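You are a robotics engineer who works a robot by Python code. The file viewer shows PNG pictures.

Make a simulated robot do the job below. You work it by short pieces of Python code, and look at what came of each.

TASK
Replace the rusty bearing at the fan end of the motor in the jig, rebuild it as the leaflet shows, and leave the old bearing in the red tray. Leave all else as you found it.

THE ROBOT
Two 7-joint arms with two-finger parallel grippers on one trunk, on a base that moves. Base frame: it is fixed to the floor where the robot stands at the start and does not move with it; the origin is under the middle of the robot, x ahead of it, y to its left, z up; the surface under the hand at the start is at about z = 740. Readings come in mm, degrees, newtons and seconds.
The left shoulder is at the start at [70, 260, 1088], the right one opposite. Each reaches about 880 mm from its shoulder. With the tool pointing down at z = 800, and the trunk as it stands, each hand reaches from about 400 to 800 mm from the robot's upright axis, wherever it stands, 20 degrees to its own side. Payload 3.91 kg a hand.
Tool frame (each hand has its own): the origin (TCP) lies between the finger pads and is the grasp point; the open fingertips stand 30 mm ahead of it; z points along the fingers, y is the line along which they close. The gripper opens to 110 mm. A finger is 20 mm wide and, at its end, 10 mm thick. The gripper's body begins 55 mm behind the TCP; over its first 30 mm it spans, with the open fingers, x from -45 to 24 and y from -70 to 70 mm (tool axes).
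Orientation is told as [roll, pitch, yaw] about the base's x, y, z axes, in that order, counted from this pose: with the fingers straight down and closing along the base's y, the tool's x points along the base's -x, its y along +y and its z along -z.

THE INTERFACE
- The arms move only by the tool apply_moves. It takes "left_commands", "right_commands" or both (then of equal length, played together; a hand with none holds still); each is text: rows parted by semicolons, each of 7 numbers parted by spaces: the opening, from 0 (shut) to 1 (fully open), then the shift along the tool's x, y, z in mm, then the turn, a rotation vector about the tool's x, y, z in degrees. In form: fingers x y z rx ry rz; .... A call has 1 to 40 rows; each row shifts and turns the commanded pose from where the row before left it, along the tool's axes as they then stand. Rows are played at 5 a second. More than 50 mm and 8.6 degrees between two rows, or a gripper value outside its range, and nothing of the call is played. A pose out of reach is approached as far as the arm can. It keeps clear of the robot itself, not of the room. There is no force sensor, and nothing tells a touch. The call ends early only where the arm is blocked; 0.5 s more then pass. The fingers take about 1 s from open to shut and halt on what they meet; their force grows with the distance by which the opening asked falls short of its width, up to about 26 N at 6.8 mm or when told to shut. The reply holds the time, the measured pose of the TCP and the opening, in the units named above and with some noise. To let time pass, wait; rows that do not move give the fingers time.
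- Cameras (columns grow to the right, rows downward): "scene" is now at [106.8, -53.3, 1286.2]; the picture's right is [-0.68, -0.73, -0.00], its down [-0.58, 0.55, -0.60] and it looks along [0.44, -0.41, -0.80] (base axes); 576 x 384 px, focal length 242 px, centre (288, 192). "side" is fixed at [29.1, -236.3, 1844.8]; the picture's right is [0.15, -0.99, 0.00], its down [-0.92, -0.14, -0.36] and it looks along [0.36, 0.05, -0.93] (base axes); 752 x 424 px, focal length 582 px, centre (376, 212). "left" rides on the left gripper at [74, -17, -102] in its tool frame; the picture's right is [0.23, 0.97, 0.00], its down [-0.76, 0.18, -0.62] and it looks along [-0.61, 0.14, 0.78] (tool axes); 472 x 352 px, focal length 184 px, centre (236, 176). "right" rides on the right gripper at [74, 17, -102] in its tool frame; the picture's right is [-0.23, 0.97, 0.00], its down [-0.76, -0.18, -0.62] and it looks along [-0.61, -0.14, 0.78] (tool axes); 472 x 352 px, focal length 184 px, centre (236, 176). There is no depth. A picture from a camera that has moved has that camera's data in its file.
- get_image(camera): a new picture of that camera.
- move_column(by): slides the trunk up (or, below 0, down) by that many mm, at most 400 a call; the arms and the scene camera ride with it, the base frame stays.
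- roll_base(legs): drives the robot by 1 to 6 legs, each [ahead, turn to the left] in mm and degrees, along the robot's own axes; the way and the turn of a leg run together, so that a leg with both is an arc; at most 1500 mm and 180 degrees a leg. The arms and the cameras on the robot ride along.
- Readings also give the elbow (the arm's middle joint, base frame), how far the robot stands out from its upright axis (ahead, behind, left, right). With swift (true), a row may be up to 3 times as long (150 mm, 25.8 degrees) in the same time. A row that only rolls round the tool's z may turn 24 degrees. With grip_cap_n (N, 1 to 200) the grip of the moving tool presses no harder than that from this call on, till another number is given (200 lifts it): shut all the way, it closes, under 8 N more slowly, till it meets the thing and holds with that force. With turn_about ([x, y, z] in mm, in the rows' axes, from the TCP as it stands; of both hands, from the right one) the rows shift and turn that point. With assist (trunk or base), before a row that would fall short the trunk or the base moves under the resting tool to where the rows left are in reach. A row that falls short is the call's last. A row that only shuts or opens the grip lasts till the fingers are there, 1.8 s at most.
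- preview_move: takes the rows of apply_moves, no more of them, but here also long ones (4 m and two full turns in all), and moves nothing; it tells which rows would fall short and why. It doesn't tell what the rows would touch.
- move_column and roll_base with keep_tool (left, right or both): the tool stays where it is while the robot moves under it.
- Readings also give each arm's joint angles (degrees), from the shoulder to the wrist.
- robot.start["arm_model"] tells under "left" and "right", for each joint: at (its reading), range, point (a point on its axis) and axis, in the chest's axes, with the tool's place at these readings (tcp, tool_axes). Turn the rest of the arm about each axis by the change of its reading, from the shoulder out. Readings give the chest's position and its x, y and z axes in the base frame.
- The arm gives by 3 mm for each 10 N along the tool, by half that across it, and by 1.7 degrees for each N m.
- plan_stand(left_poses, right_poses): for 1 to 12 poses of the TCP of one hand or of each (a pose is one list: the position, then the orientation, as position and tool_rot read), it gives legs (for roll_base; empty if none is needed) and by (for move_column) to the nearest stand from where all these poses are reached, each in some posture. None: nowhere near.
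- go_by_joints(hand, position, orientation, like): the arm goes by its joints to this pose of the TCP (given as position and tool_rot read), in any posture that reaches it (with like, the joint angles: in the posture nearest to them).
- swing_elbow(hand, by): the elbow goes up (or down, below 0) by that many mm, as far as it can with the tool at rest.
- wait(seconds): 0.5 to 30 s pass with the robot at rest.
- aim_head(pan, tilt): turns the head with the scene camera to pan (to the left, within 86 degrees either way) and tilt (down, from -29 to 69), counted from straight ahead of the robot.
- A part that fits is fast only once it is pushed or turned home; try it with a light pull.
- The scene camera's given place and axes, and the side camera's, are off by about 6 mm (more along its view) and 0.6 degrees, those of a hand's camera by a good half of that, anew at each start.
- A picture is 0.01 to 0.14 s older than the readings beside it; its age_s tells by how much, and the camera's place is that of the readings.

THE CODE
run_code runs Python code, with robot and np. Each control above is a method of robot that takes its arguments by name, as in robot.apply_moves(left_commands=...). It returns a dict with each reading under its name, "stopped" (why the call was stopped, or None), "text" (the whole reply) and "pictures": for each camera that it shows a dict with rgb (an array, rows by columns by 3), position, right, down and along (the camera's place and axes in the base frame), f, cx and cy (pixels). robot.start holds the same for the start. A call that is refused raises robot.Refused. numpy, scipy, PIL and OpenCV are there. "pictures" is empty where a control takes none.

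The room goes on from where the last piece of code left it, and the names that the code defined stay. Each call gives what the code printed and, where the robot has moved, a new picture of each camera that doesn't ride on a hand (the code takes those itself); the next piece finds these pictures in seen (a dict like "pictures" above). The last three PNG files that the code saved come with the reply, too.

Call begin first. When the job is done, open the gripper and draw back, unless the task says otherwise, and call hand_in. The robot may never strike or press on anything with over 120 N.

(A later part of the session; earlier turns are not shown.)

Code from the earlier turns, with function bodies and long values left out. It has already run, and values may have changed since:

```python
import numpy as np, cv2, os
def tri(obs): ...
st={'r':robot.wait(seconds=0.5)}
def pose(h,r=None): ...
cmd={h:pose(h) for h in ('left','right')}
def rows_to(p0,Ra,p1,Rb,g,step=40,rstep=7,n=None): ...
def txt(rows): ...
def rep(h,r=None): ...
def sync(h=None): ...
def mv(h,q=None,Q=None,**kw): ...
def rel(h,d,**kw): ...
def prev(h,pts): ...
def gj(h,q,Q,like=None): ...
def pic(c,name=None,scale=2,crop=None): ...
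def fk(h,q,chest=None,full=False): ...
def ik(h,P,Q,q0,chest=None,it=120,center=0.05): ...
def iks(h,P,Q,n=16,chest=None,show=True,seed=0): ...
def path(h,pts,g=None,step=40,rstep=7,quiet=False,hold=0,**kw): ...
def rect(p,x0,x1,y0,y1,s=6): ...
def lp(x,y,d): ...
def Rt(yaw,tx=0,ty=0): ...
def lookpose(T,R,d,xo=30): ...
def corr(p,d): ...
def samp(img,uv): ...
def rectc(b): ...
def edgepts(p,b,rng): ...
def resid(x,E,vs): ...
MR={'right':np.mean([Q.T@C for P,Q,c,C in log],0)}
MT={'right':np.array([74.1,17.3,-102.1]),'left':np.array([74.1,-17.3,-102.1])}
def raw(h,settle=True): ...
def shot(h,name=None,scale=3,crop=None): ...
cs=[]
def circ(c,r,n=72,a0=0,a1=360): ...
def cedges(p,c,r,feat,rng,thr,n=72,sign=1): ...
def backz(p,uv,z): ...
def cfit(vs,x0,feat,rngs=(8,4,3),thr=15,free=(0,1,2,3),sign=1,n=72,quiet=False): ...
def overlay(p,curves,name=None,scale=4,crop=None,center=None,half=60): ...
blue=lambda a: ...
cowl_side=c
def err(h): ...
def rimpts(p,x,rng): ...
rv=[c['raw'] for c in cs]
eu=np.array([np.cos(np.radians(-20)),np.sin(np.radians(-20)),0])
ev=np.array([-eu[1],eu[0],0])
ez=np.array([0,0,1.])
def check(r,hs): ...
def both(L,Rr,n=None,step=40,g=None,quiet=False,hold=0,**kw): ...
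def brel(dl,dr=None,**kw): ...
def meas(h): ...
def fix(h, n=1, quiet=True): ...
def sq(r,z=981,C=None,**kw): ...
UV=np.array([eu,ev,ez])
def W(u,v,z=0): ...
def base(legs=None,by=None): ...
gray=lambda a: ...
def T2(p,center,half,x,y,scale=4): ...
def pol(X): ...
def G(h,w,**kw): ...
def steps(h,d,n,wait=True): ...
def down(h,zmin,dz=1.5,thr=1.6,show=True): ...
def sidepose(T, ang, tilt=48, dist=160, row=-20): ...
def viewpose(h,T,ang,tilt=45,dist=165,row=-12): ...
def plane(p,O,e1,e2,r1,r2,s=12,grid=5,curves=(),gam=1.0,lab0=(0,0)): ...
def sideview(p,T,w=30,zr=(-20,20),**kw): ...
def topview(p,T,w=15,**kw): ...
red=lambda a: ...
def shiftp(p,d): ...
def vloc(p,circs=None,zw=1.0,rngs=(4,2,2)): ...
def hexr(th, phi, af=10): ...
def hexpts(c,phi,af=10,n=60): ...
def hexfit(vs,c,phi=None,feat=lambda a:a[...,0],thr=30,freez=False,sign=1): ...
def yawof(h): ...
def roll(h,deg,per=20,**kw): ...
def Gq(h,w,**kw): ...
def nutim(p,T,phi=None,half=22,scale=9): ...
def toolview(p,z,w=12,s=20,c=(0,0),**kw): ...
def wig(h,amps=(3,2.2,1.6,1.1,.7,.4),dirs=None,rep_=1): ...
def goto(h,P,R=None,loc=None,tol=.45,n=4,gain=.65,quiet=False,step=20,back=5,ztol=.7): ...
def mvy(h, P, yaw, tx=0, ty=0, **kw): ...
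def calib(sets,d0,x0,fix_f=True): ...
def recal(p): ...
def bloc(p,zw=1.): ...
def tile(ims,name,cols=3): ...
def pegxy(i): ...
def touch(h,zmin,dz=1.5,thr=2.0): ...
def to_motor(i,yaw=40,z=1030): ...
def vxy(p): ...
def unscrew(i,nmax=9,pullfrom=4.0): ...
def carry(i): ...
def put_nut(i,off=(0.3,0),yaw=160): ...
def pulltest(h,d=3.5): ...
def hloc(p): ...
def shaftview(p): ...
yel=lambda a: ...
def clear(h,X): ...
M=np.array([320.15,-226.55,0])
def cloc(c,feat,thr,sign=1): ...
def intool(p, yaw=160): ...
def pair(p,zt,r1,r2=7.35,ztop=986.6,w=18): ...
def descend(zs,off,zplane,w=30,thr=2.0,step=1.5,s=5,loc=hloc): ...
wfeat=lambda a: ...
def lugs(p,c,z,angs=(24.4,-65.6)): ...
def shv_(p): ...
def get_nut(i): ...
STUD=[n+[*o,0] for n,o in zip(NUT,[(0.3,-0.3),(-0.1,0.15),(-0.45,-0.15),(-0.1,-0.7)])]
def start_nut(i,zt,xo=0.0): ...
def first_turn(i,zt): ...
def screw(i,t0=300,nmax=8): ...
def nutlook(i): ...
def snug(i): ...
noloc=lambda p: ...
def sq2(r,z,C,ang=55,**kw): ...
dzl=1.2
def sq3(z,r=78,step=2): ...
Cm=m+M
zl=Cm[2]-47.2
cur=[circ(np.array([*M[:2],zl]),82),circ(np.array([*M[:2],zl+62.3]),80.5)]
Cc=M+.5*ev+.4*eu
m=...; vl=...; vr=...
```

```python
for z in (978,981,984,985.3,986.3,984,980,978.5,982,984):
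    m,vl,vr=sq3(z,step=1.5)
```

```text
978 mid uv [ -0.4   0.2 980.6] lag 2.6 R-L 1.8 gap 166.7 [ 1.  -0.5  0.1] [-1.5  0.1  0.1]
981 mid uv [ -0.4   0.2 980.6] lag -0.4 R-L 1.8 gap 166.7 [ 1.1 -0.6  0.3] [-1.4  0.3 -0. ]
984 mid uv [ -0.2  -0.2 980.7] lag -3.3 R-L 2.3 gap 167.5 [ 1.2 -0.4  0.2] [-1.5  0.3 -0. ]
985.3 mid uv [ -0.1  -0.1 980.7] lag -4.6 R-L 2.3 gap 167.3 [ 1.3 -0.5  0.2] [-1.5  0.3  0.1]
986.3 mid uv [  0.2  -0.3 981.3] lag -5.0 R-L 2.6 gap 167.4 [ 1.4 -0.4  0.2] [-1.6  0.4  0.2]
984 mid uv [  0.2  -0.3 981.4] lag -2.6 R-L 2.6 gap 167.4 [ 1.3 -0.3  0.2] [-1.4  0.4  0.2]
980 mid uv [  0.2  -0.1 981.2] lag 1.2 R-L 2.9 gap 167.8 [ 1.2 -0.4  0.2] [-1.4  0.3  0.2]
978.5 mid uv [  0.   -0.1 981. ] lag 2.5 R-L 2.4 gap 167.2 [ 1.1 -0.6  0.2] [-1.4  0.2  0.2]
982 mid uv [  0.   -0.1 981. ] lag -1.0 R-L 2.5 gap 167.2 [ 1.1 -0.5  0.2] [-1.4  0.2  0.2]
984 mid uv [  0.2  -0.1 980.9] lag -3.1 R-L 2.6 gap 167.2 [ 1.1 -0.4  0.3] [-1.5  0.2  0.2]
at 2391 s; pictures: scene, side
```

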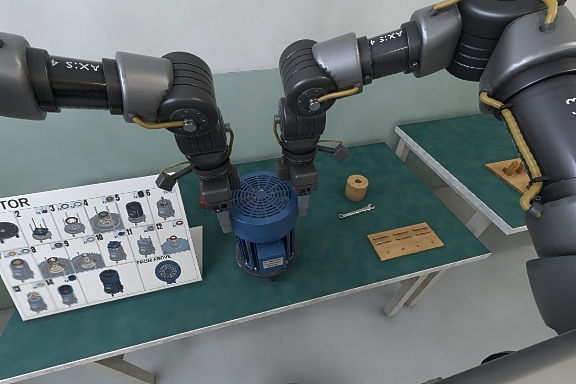

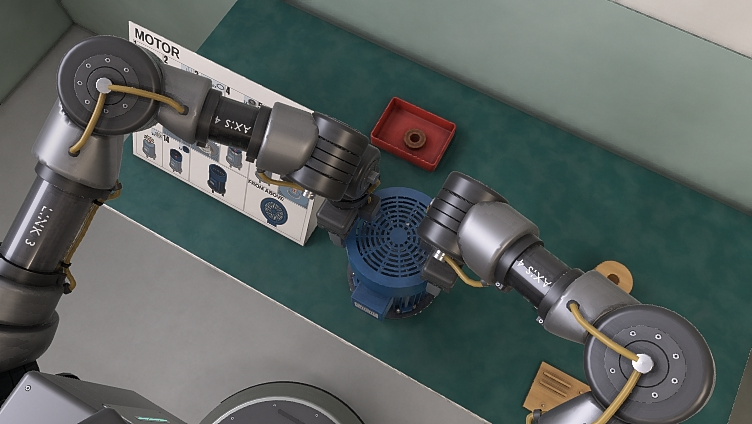

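```python
sq3(983,84,step=2);sq3(983,102,step=6);sq3(1090,102,step=25)
mv('left',W(380,200,1130),Rt(250),quiet=True,g=1)
h='right';now=[]
path(h,[(None,None)],g=1,quiet=True,hold=2)
for q in cs:
    yaw=np.degrees(np.arctan2(-q['Q'][1,0],-q['Q'][0,0]))%360
    mvy(h,q['P'],yaw,quiet=True);now.append(shot(h))
for nm,V in (('before',cs),('now',now)):
    print(nm);cfit(V,[*M[:2],997,13.3],lambda a:a[...,2],rngs=(2,1.5),thr=15,free=(0,1,2,3));cfit(V,[*M[:2],997,80.5],blue,rngs=(5,3,2),thr=10,free=(0,1,2,3))
tile([topview(v,M+997*ez,95,s=2,grid=0,curves=[circ(M+997*ez,80.5)]) for v in cs+now],'a.png',4)
```

```text
983 mid uv [  0.3   0.5 981.7] lag -1.3 R-L 2.4 gap 169.5 [ 0.3 -0.1 -0.1] [-0.5 -0.1  0.1]
983 mid uv [  0.7  -0.  983.2] lag 0.2 R-L 2.8 gap 204.8 [-0.   0.  -0.1] [-0.4 -0.2 -0. ]
1090 mid uv [   0.6    1.3 1089.9] lag -0.1 R-L 2.0 gap 204.1 [-0.   0.  -0.1] [-0.4 -0.2 -0. ]
STOPPED None [('right hand out of reach, approached as far as the arm can', 'row 1 (row 1: joint 3, 7 at its end (1 is at the shoulder); short by 1.0 mm and 6.0 degrees)')]
right pos [ 320.4 -226.3 1084.3] rot [ -0.1  -0.2 -11.6] w 109.7 j [ 145.   -7. -147.   98.  -21.   46. -172.] el [  78. -293. 1453.] stop None
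Traceback (most recent call last):
  File "code165", line 7, in <module>
    mvy(h,q['P'],yaw,quiet=True);now.append(shot(h))
    ~~~^^^^^^^^^^^^^^^^^^^^^^^^^
  File "code55", line 22, in mvy
    return path(h,[(p0+(P-p0)*j/k,Rt(y0+(yaw-y0)*j/k,*((tx,ty) if j==k else (0,0)))) for j in range(1,k+1)],**kw)
  File "code6", line 41, in path
    print('STOPPED',r['stopped'],[(k,r[k]) for k in bad]);rep(h);sync(h);raise RuntimeError('move ended early')
                                                                         ^^^^^^^^^^^^^^^^^^^^^^^^^^^^^^^^^^^^^^
RuntimeError: move ended early
at 2412 s; pictures: scene, side
```

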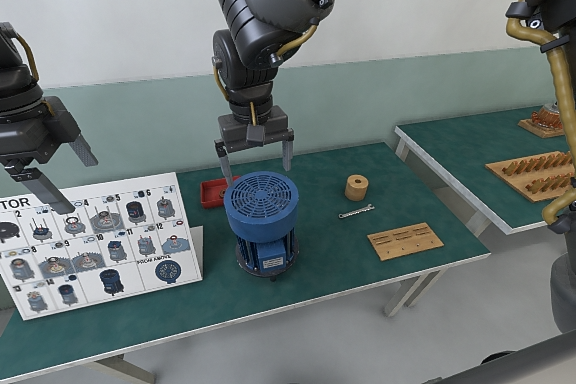

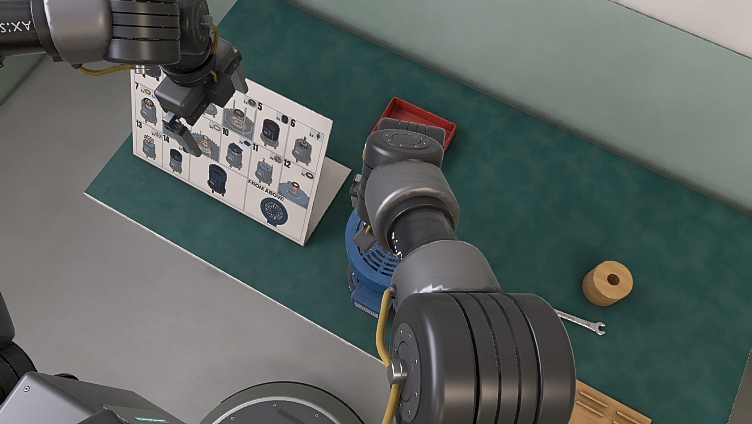

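```python
cmd[h]=(cmd[h][0],Rt(348));roll(h,-98,12);mv(h,cs[3]['P'],Rt(250),quiet=True);now.append(shot(h))
mvy(h,M+1085*ez-20*ev,70,quiet=True);now.append(shot(h))
print([round(np.degrees(np.arctan2(-q['Q'][1,0],-q['Q'][0,0]))%360) for q in cs+now])
for nm,V in (('before',cs),('now',now)):
    print(nm);cfit(V,[*M[:2],997,13.3],lambda a:a[...,2],rngs=(2,1.5),thr=15,free=(0,1,2,3));cfit(V,[*M[:2],997,80.5],blue,rngs=(5,3,2),thr=10,free=(0,1,2,3))
tile([topview(v,M+997*ez,95,s=2,grid=0,curves=[circ(M+997*ez,80.5)]) for v in cs+now],'a.png',4)
```

```text
[160, 250, 348, 70, 160, 250, 348, 251, 71]
before
fit [ 319.92 -226.35  998.55   14.13] n [53, 55, 35, 56] med res 0.21634540160702187
fit [ 319.91 -226.02  996.05   82.92] n [56, 52, 67, 56] med res 0.40294502280920597
now
fit [ 320.13 -226.31  999.97   14.08] n [45, 31, 42, 57, 50] med res 0.3587459351198916
fit [ 320.14 -226.41  999.45   82.14] n [56, 52, 55, 58, 63] med res 0.31782667401405007
at 2423 s; pictures: scene, side, a.png
```

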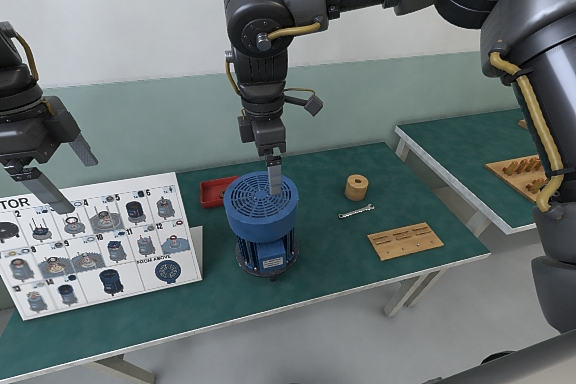

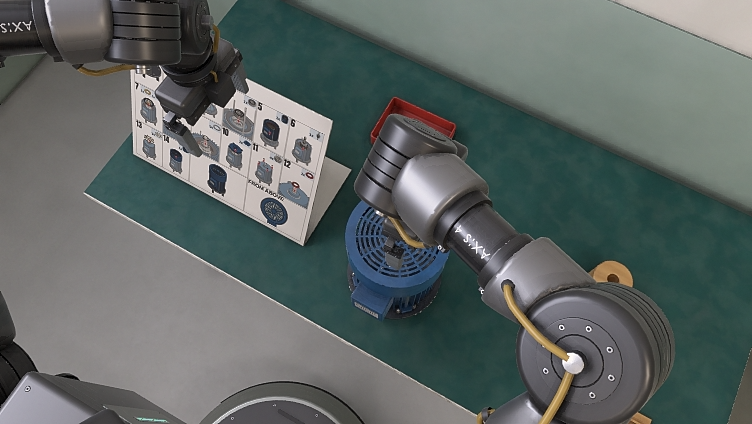

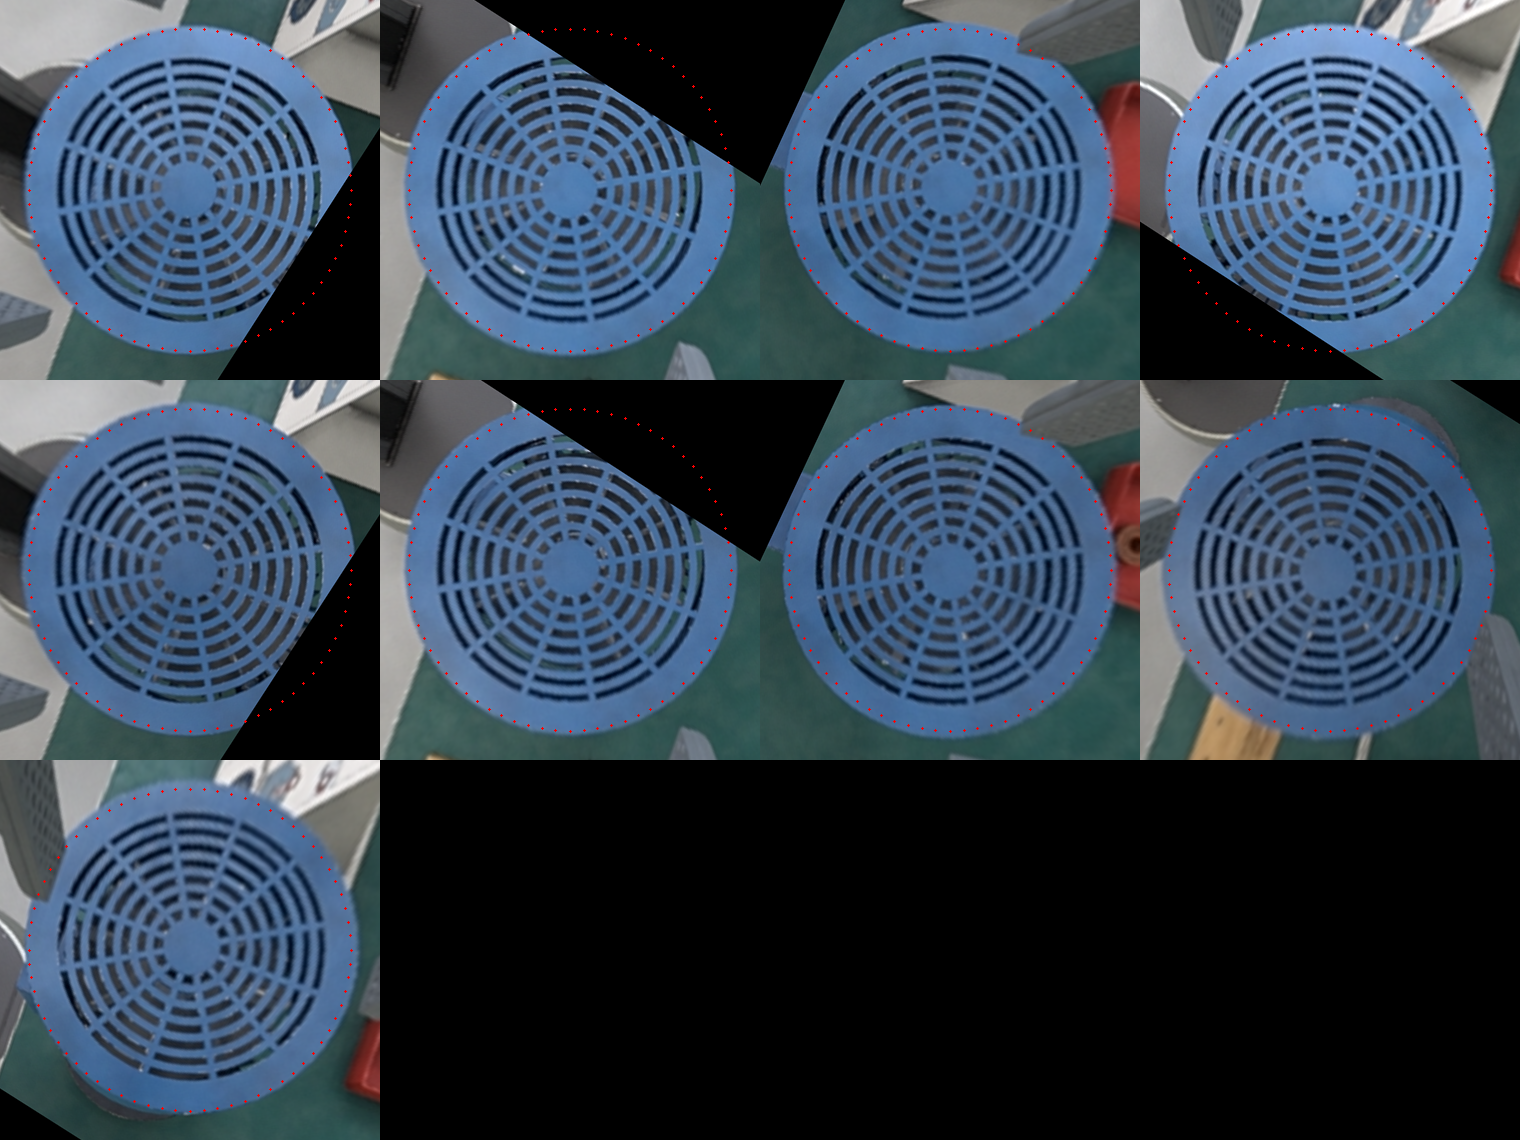

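```python
def recal(v,h='right'):
    q=dict(v);Cc_=v['Q']@MR[h];q['position']=v['P']+v['Q']@MT[h];q['right'],q['down'],q['along']=Cc_[:,0],Cc_[:,1],Cc_[:,2];return q
for v in cs+now: print((recal(v)['position']-v['position']).round(2),v['f'],v['cx'],v['cy'],v['P'][2].round(1))
for nm,V in (('before',rv),('now',now)):
    print(nm)
    for v in V:
        v=recal(v);v['f'],v['cx'],v['cy']=now[0]['f'],now[0]['cx'],now[0]['cy']
        cfit([v],[*M[:2],997,82.5],blue,rngs=(5,3,2),thr=10,free=(0,1,2))
print(cowl_side['P']-M,cowl_side['Q'].round(2),cowl_side['w'])
```

```text
[ 0.81 -7.28  5.4 ] 185.11408193403722 236.0 176.0 1080.7
[7.25 0.81 5.44] 185.11408193403722 236.0 176.0 1081.4
[-1.84  7.05  5.46] 185.11408193403722 236.0 176.0 1081.5
[-7.26 -0.75  5.43] 185.11408193403722 236.0 176.0 1080.8
[-0.15 -5.72  4.15] 184.5016495953655 236.0 176.0 1082.7
[ 5.7  -0.13  4.18] 184.5016495953655 236.0 176.0 1083.3
[-0.66  5.7   4.11] 184.5016495953655 236.0 176.0 1083.8
[ 5.72 -0.05  4.15] 184.5016495953655 236.0 176.0 1079.9
[-5.74  0.1   4.11] 184.5016495953655 236.0 176.0 1084.8
before
fit [ 320.24 -232.57 1002.47   82.5 ] n [56] med res 0.1887780951177902
fit [ 326.14 -225.93 1003.89   82.5 ] n [52] med res 0.11558327565249726
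fit [ 318.1  -219.25 1003.34   82.5 ] n [66] med res 0.07362670748474898
fit [ 314.09 -226.45 1002.85   82.5 ] n [56] med res 0.17526483998950226
now
fit [ 320.13 -232.42 1002.73   82.5 ] n [56] med res 0.18231042598897318
fit [ 326.69 -225.31 1002.83   82.5 ] n [52] med res 0.1064706281831036
fit [ 318.32 -221.3  1002.84   82.5 ] n [67] med res 0.08115027624201332
fit [ 325.64 -226.56 1002.81   82.5 ] n [58] med res 0.16573155803008177
fit [ 314.85 -225.91 1002.76   82.5 ] n [65] med res 0.18305169741552163
[ -56.66 -157.82  956.87] [[-0.26 -0.94  0.22]
 [-0.72  0.34  0.6 ]
 [-0.64  0.   -0.77]] 110.0
at 2423 s; pictures: none, as the robot has not moved
```

```python
path(h,[(M+1130*ez-20*ev,None),(W(300,-420,1130),None)],quiet=True,g=1)
mv('left',W(300,260,1160),quiet=True,g=1)
st['r']=robot.wait(seconds=3)
d1=pic('side');d0=robot.start['pictures']['side']
a=np.ascontiguousarray(d0['rgb']);b_=np.ascontiguousarray(d1['rgb'])
tile([cv2.resize(a,None,fx=1.6,fy=1.6,interpolation=cv2.INTER_CUBIC),cv2.resize(b_,None,fx=1.6,fy=1.6,interpolation=cv2.INTER_CUBIC)],'a.png',1)
tile([cv2.resize(np.ascontiguousarray(b_[80:330,330:580]),None,fx=4,fy=4,interpolation=cv2.INTER_CUBIC)],'b.png',1)
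print(st['r']['left_width'],st['r']['right_width'],pose('left')[0],pose('right')[0])
```

```text
110.0 109.7 [ 372.   144.7 1159. ] [ 142.  -500.7 1132.3]
at 2429 s; pictures: scene, side, a.png, b.png
```

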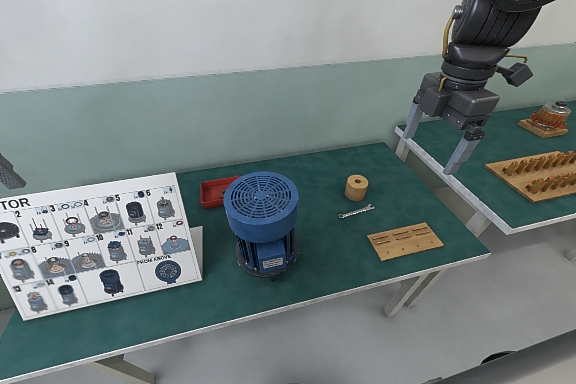

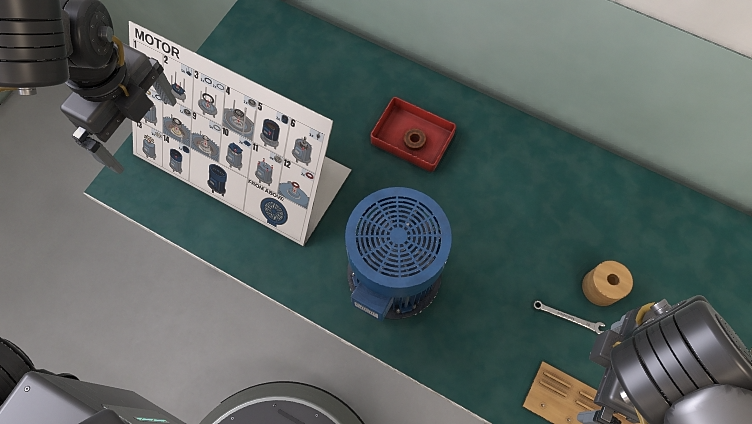

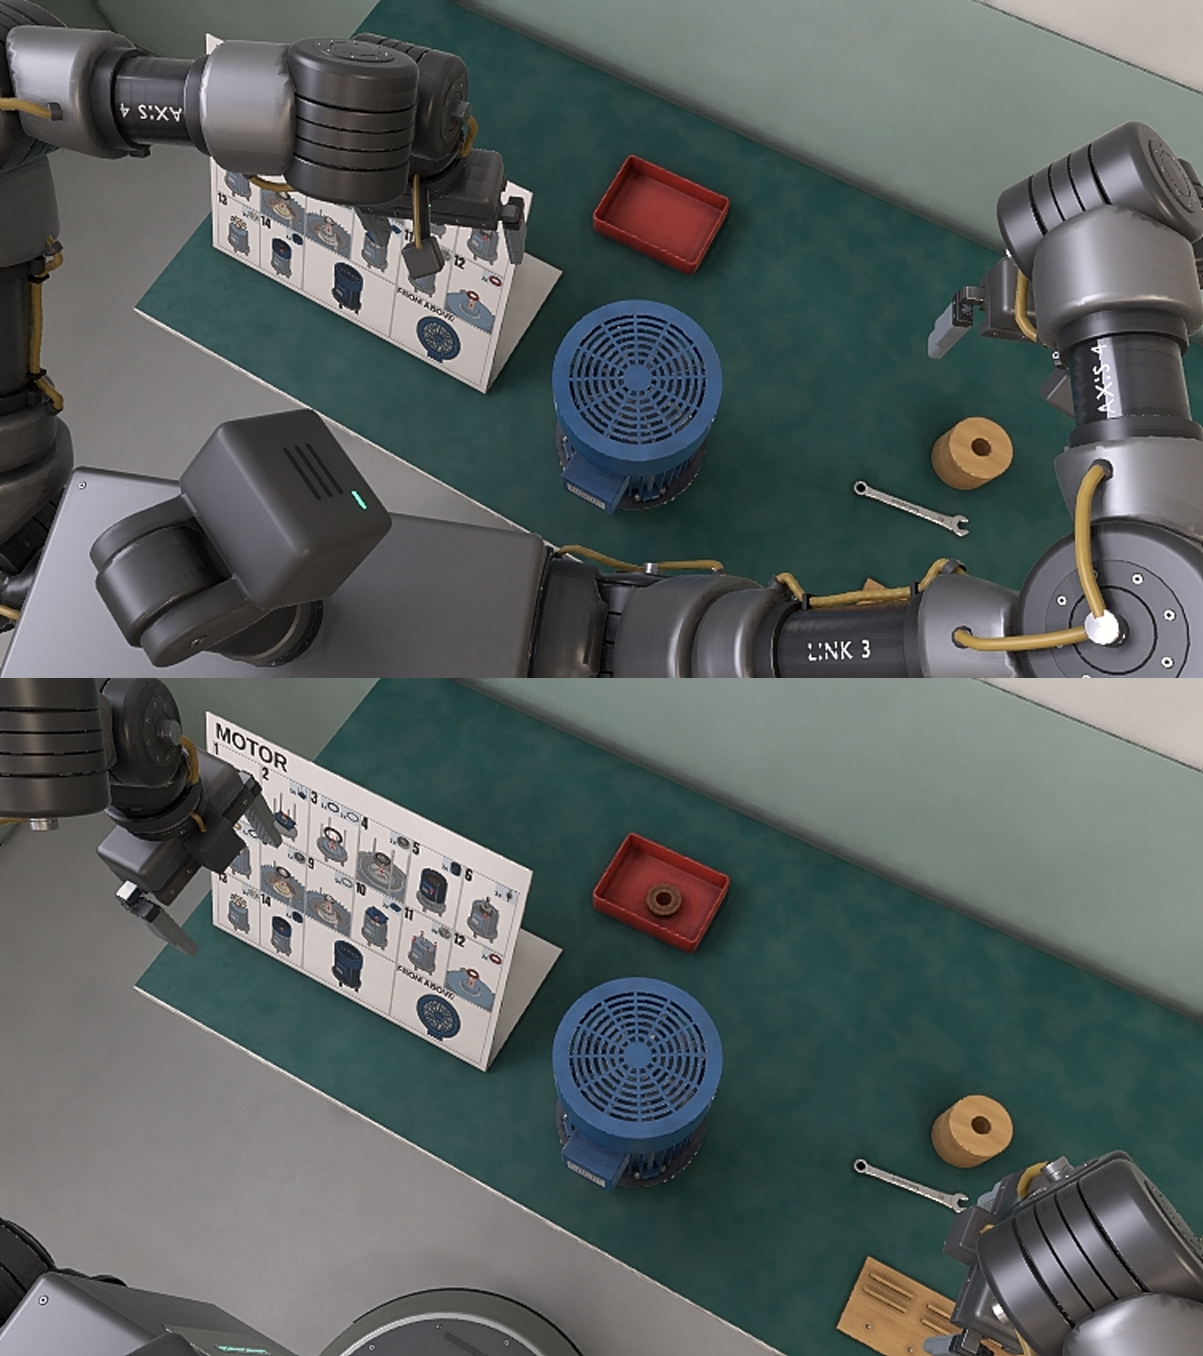

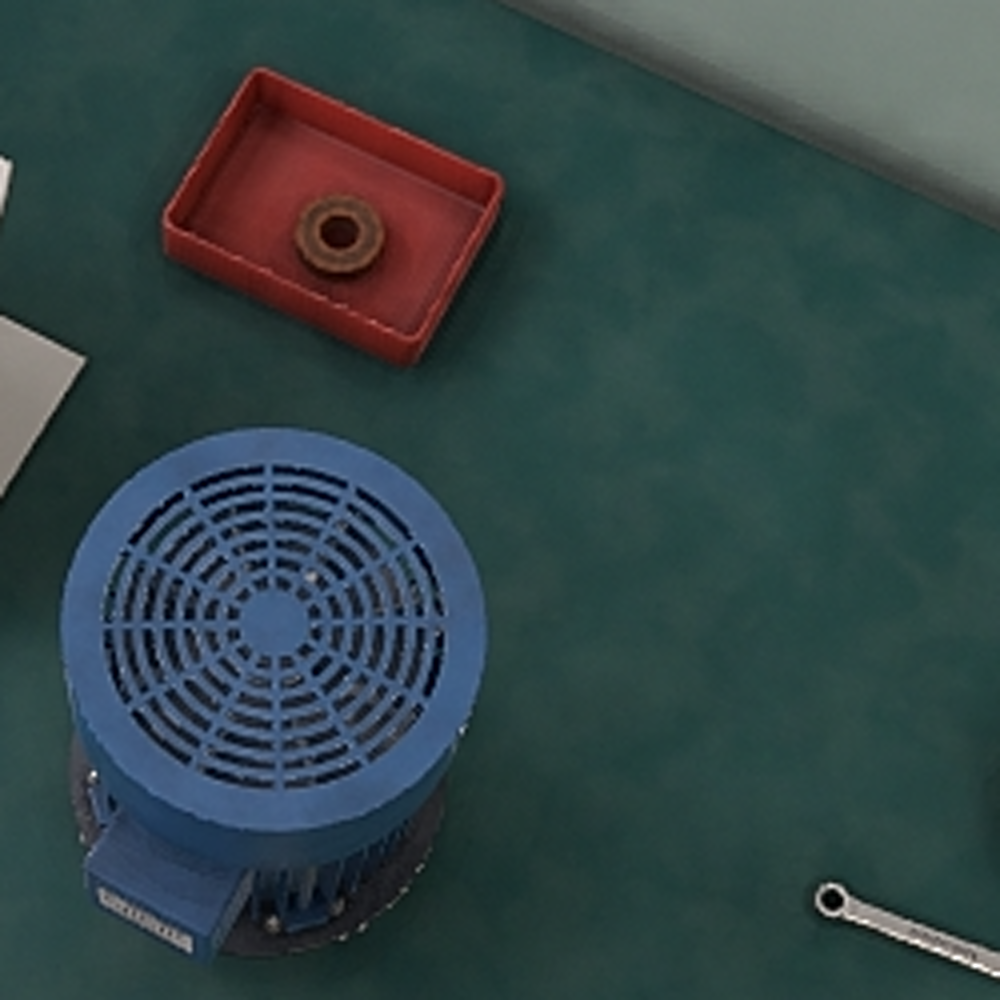

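Request:
hand_in()

```text
Handed in.
```

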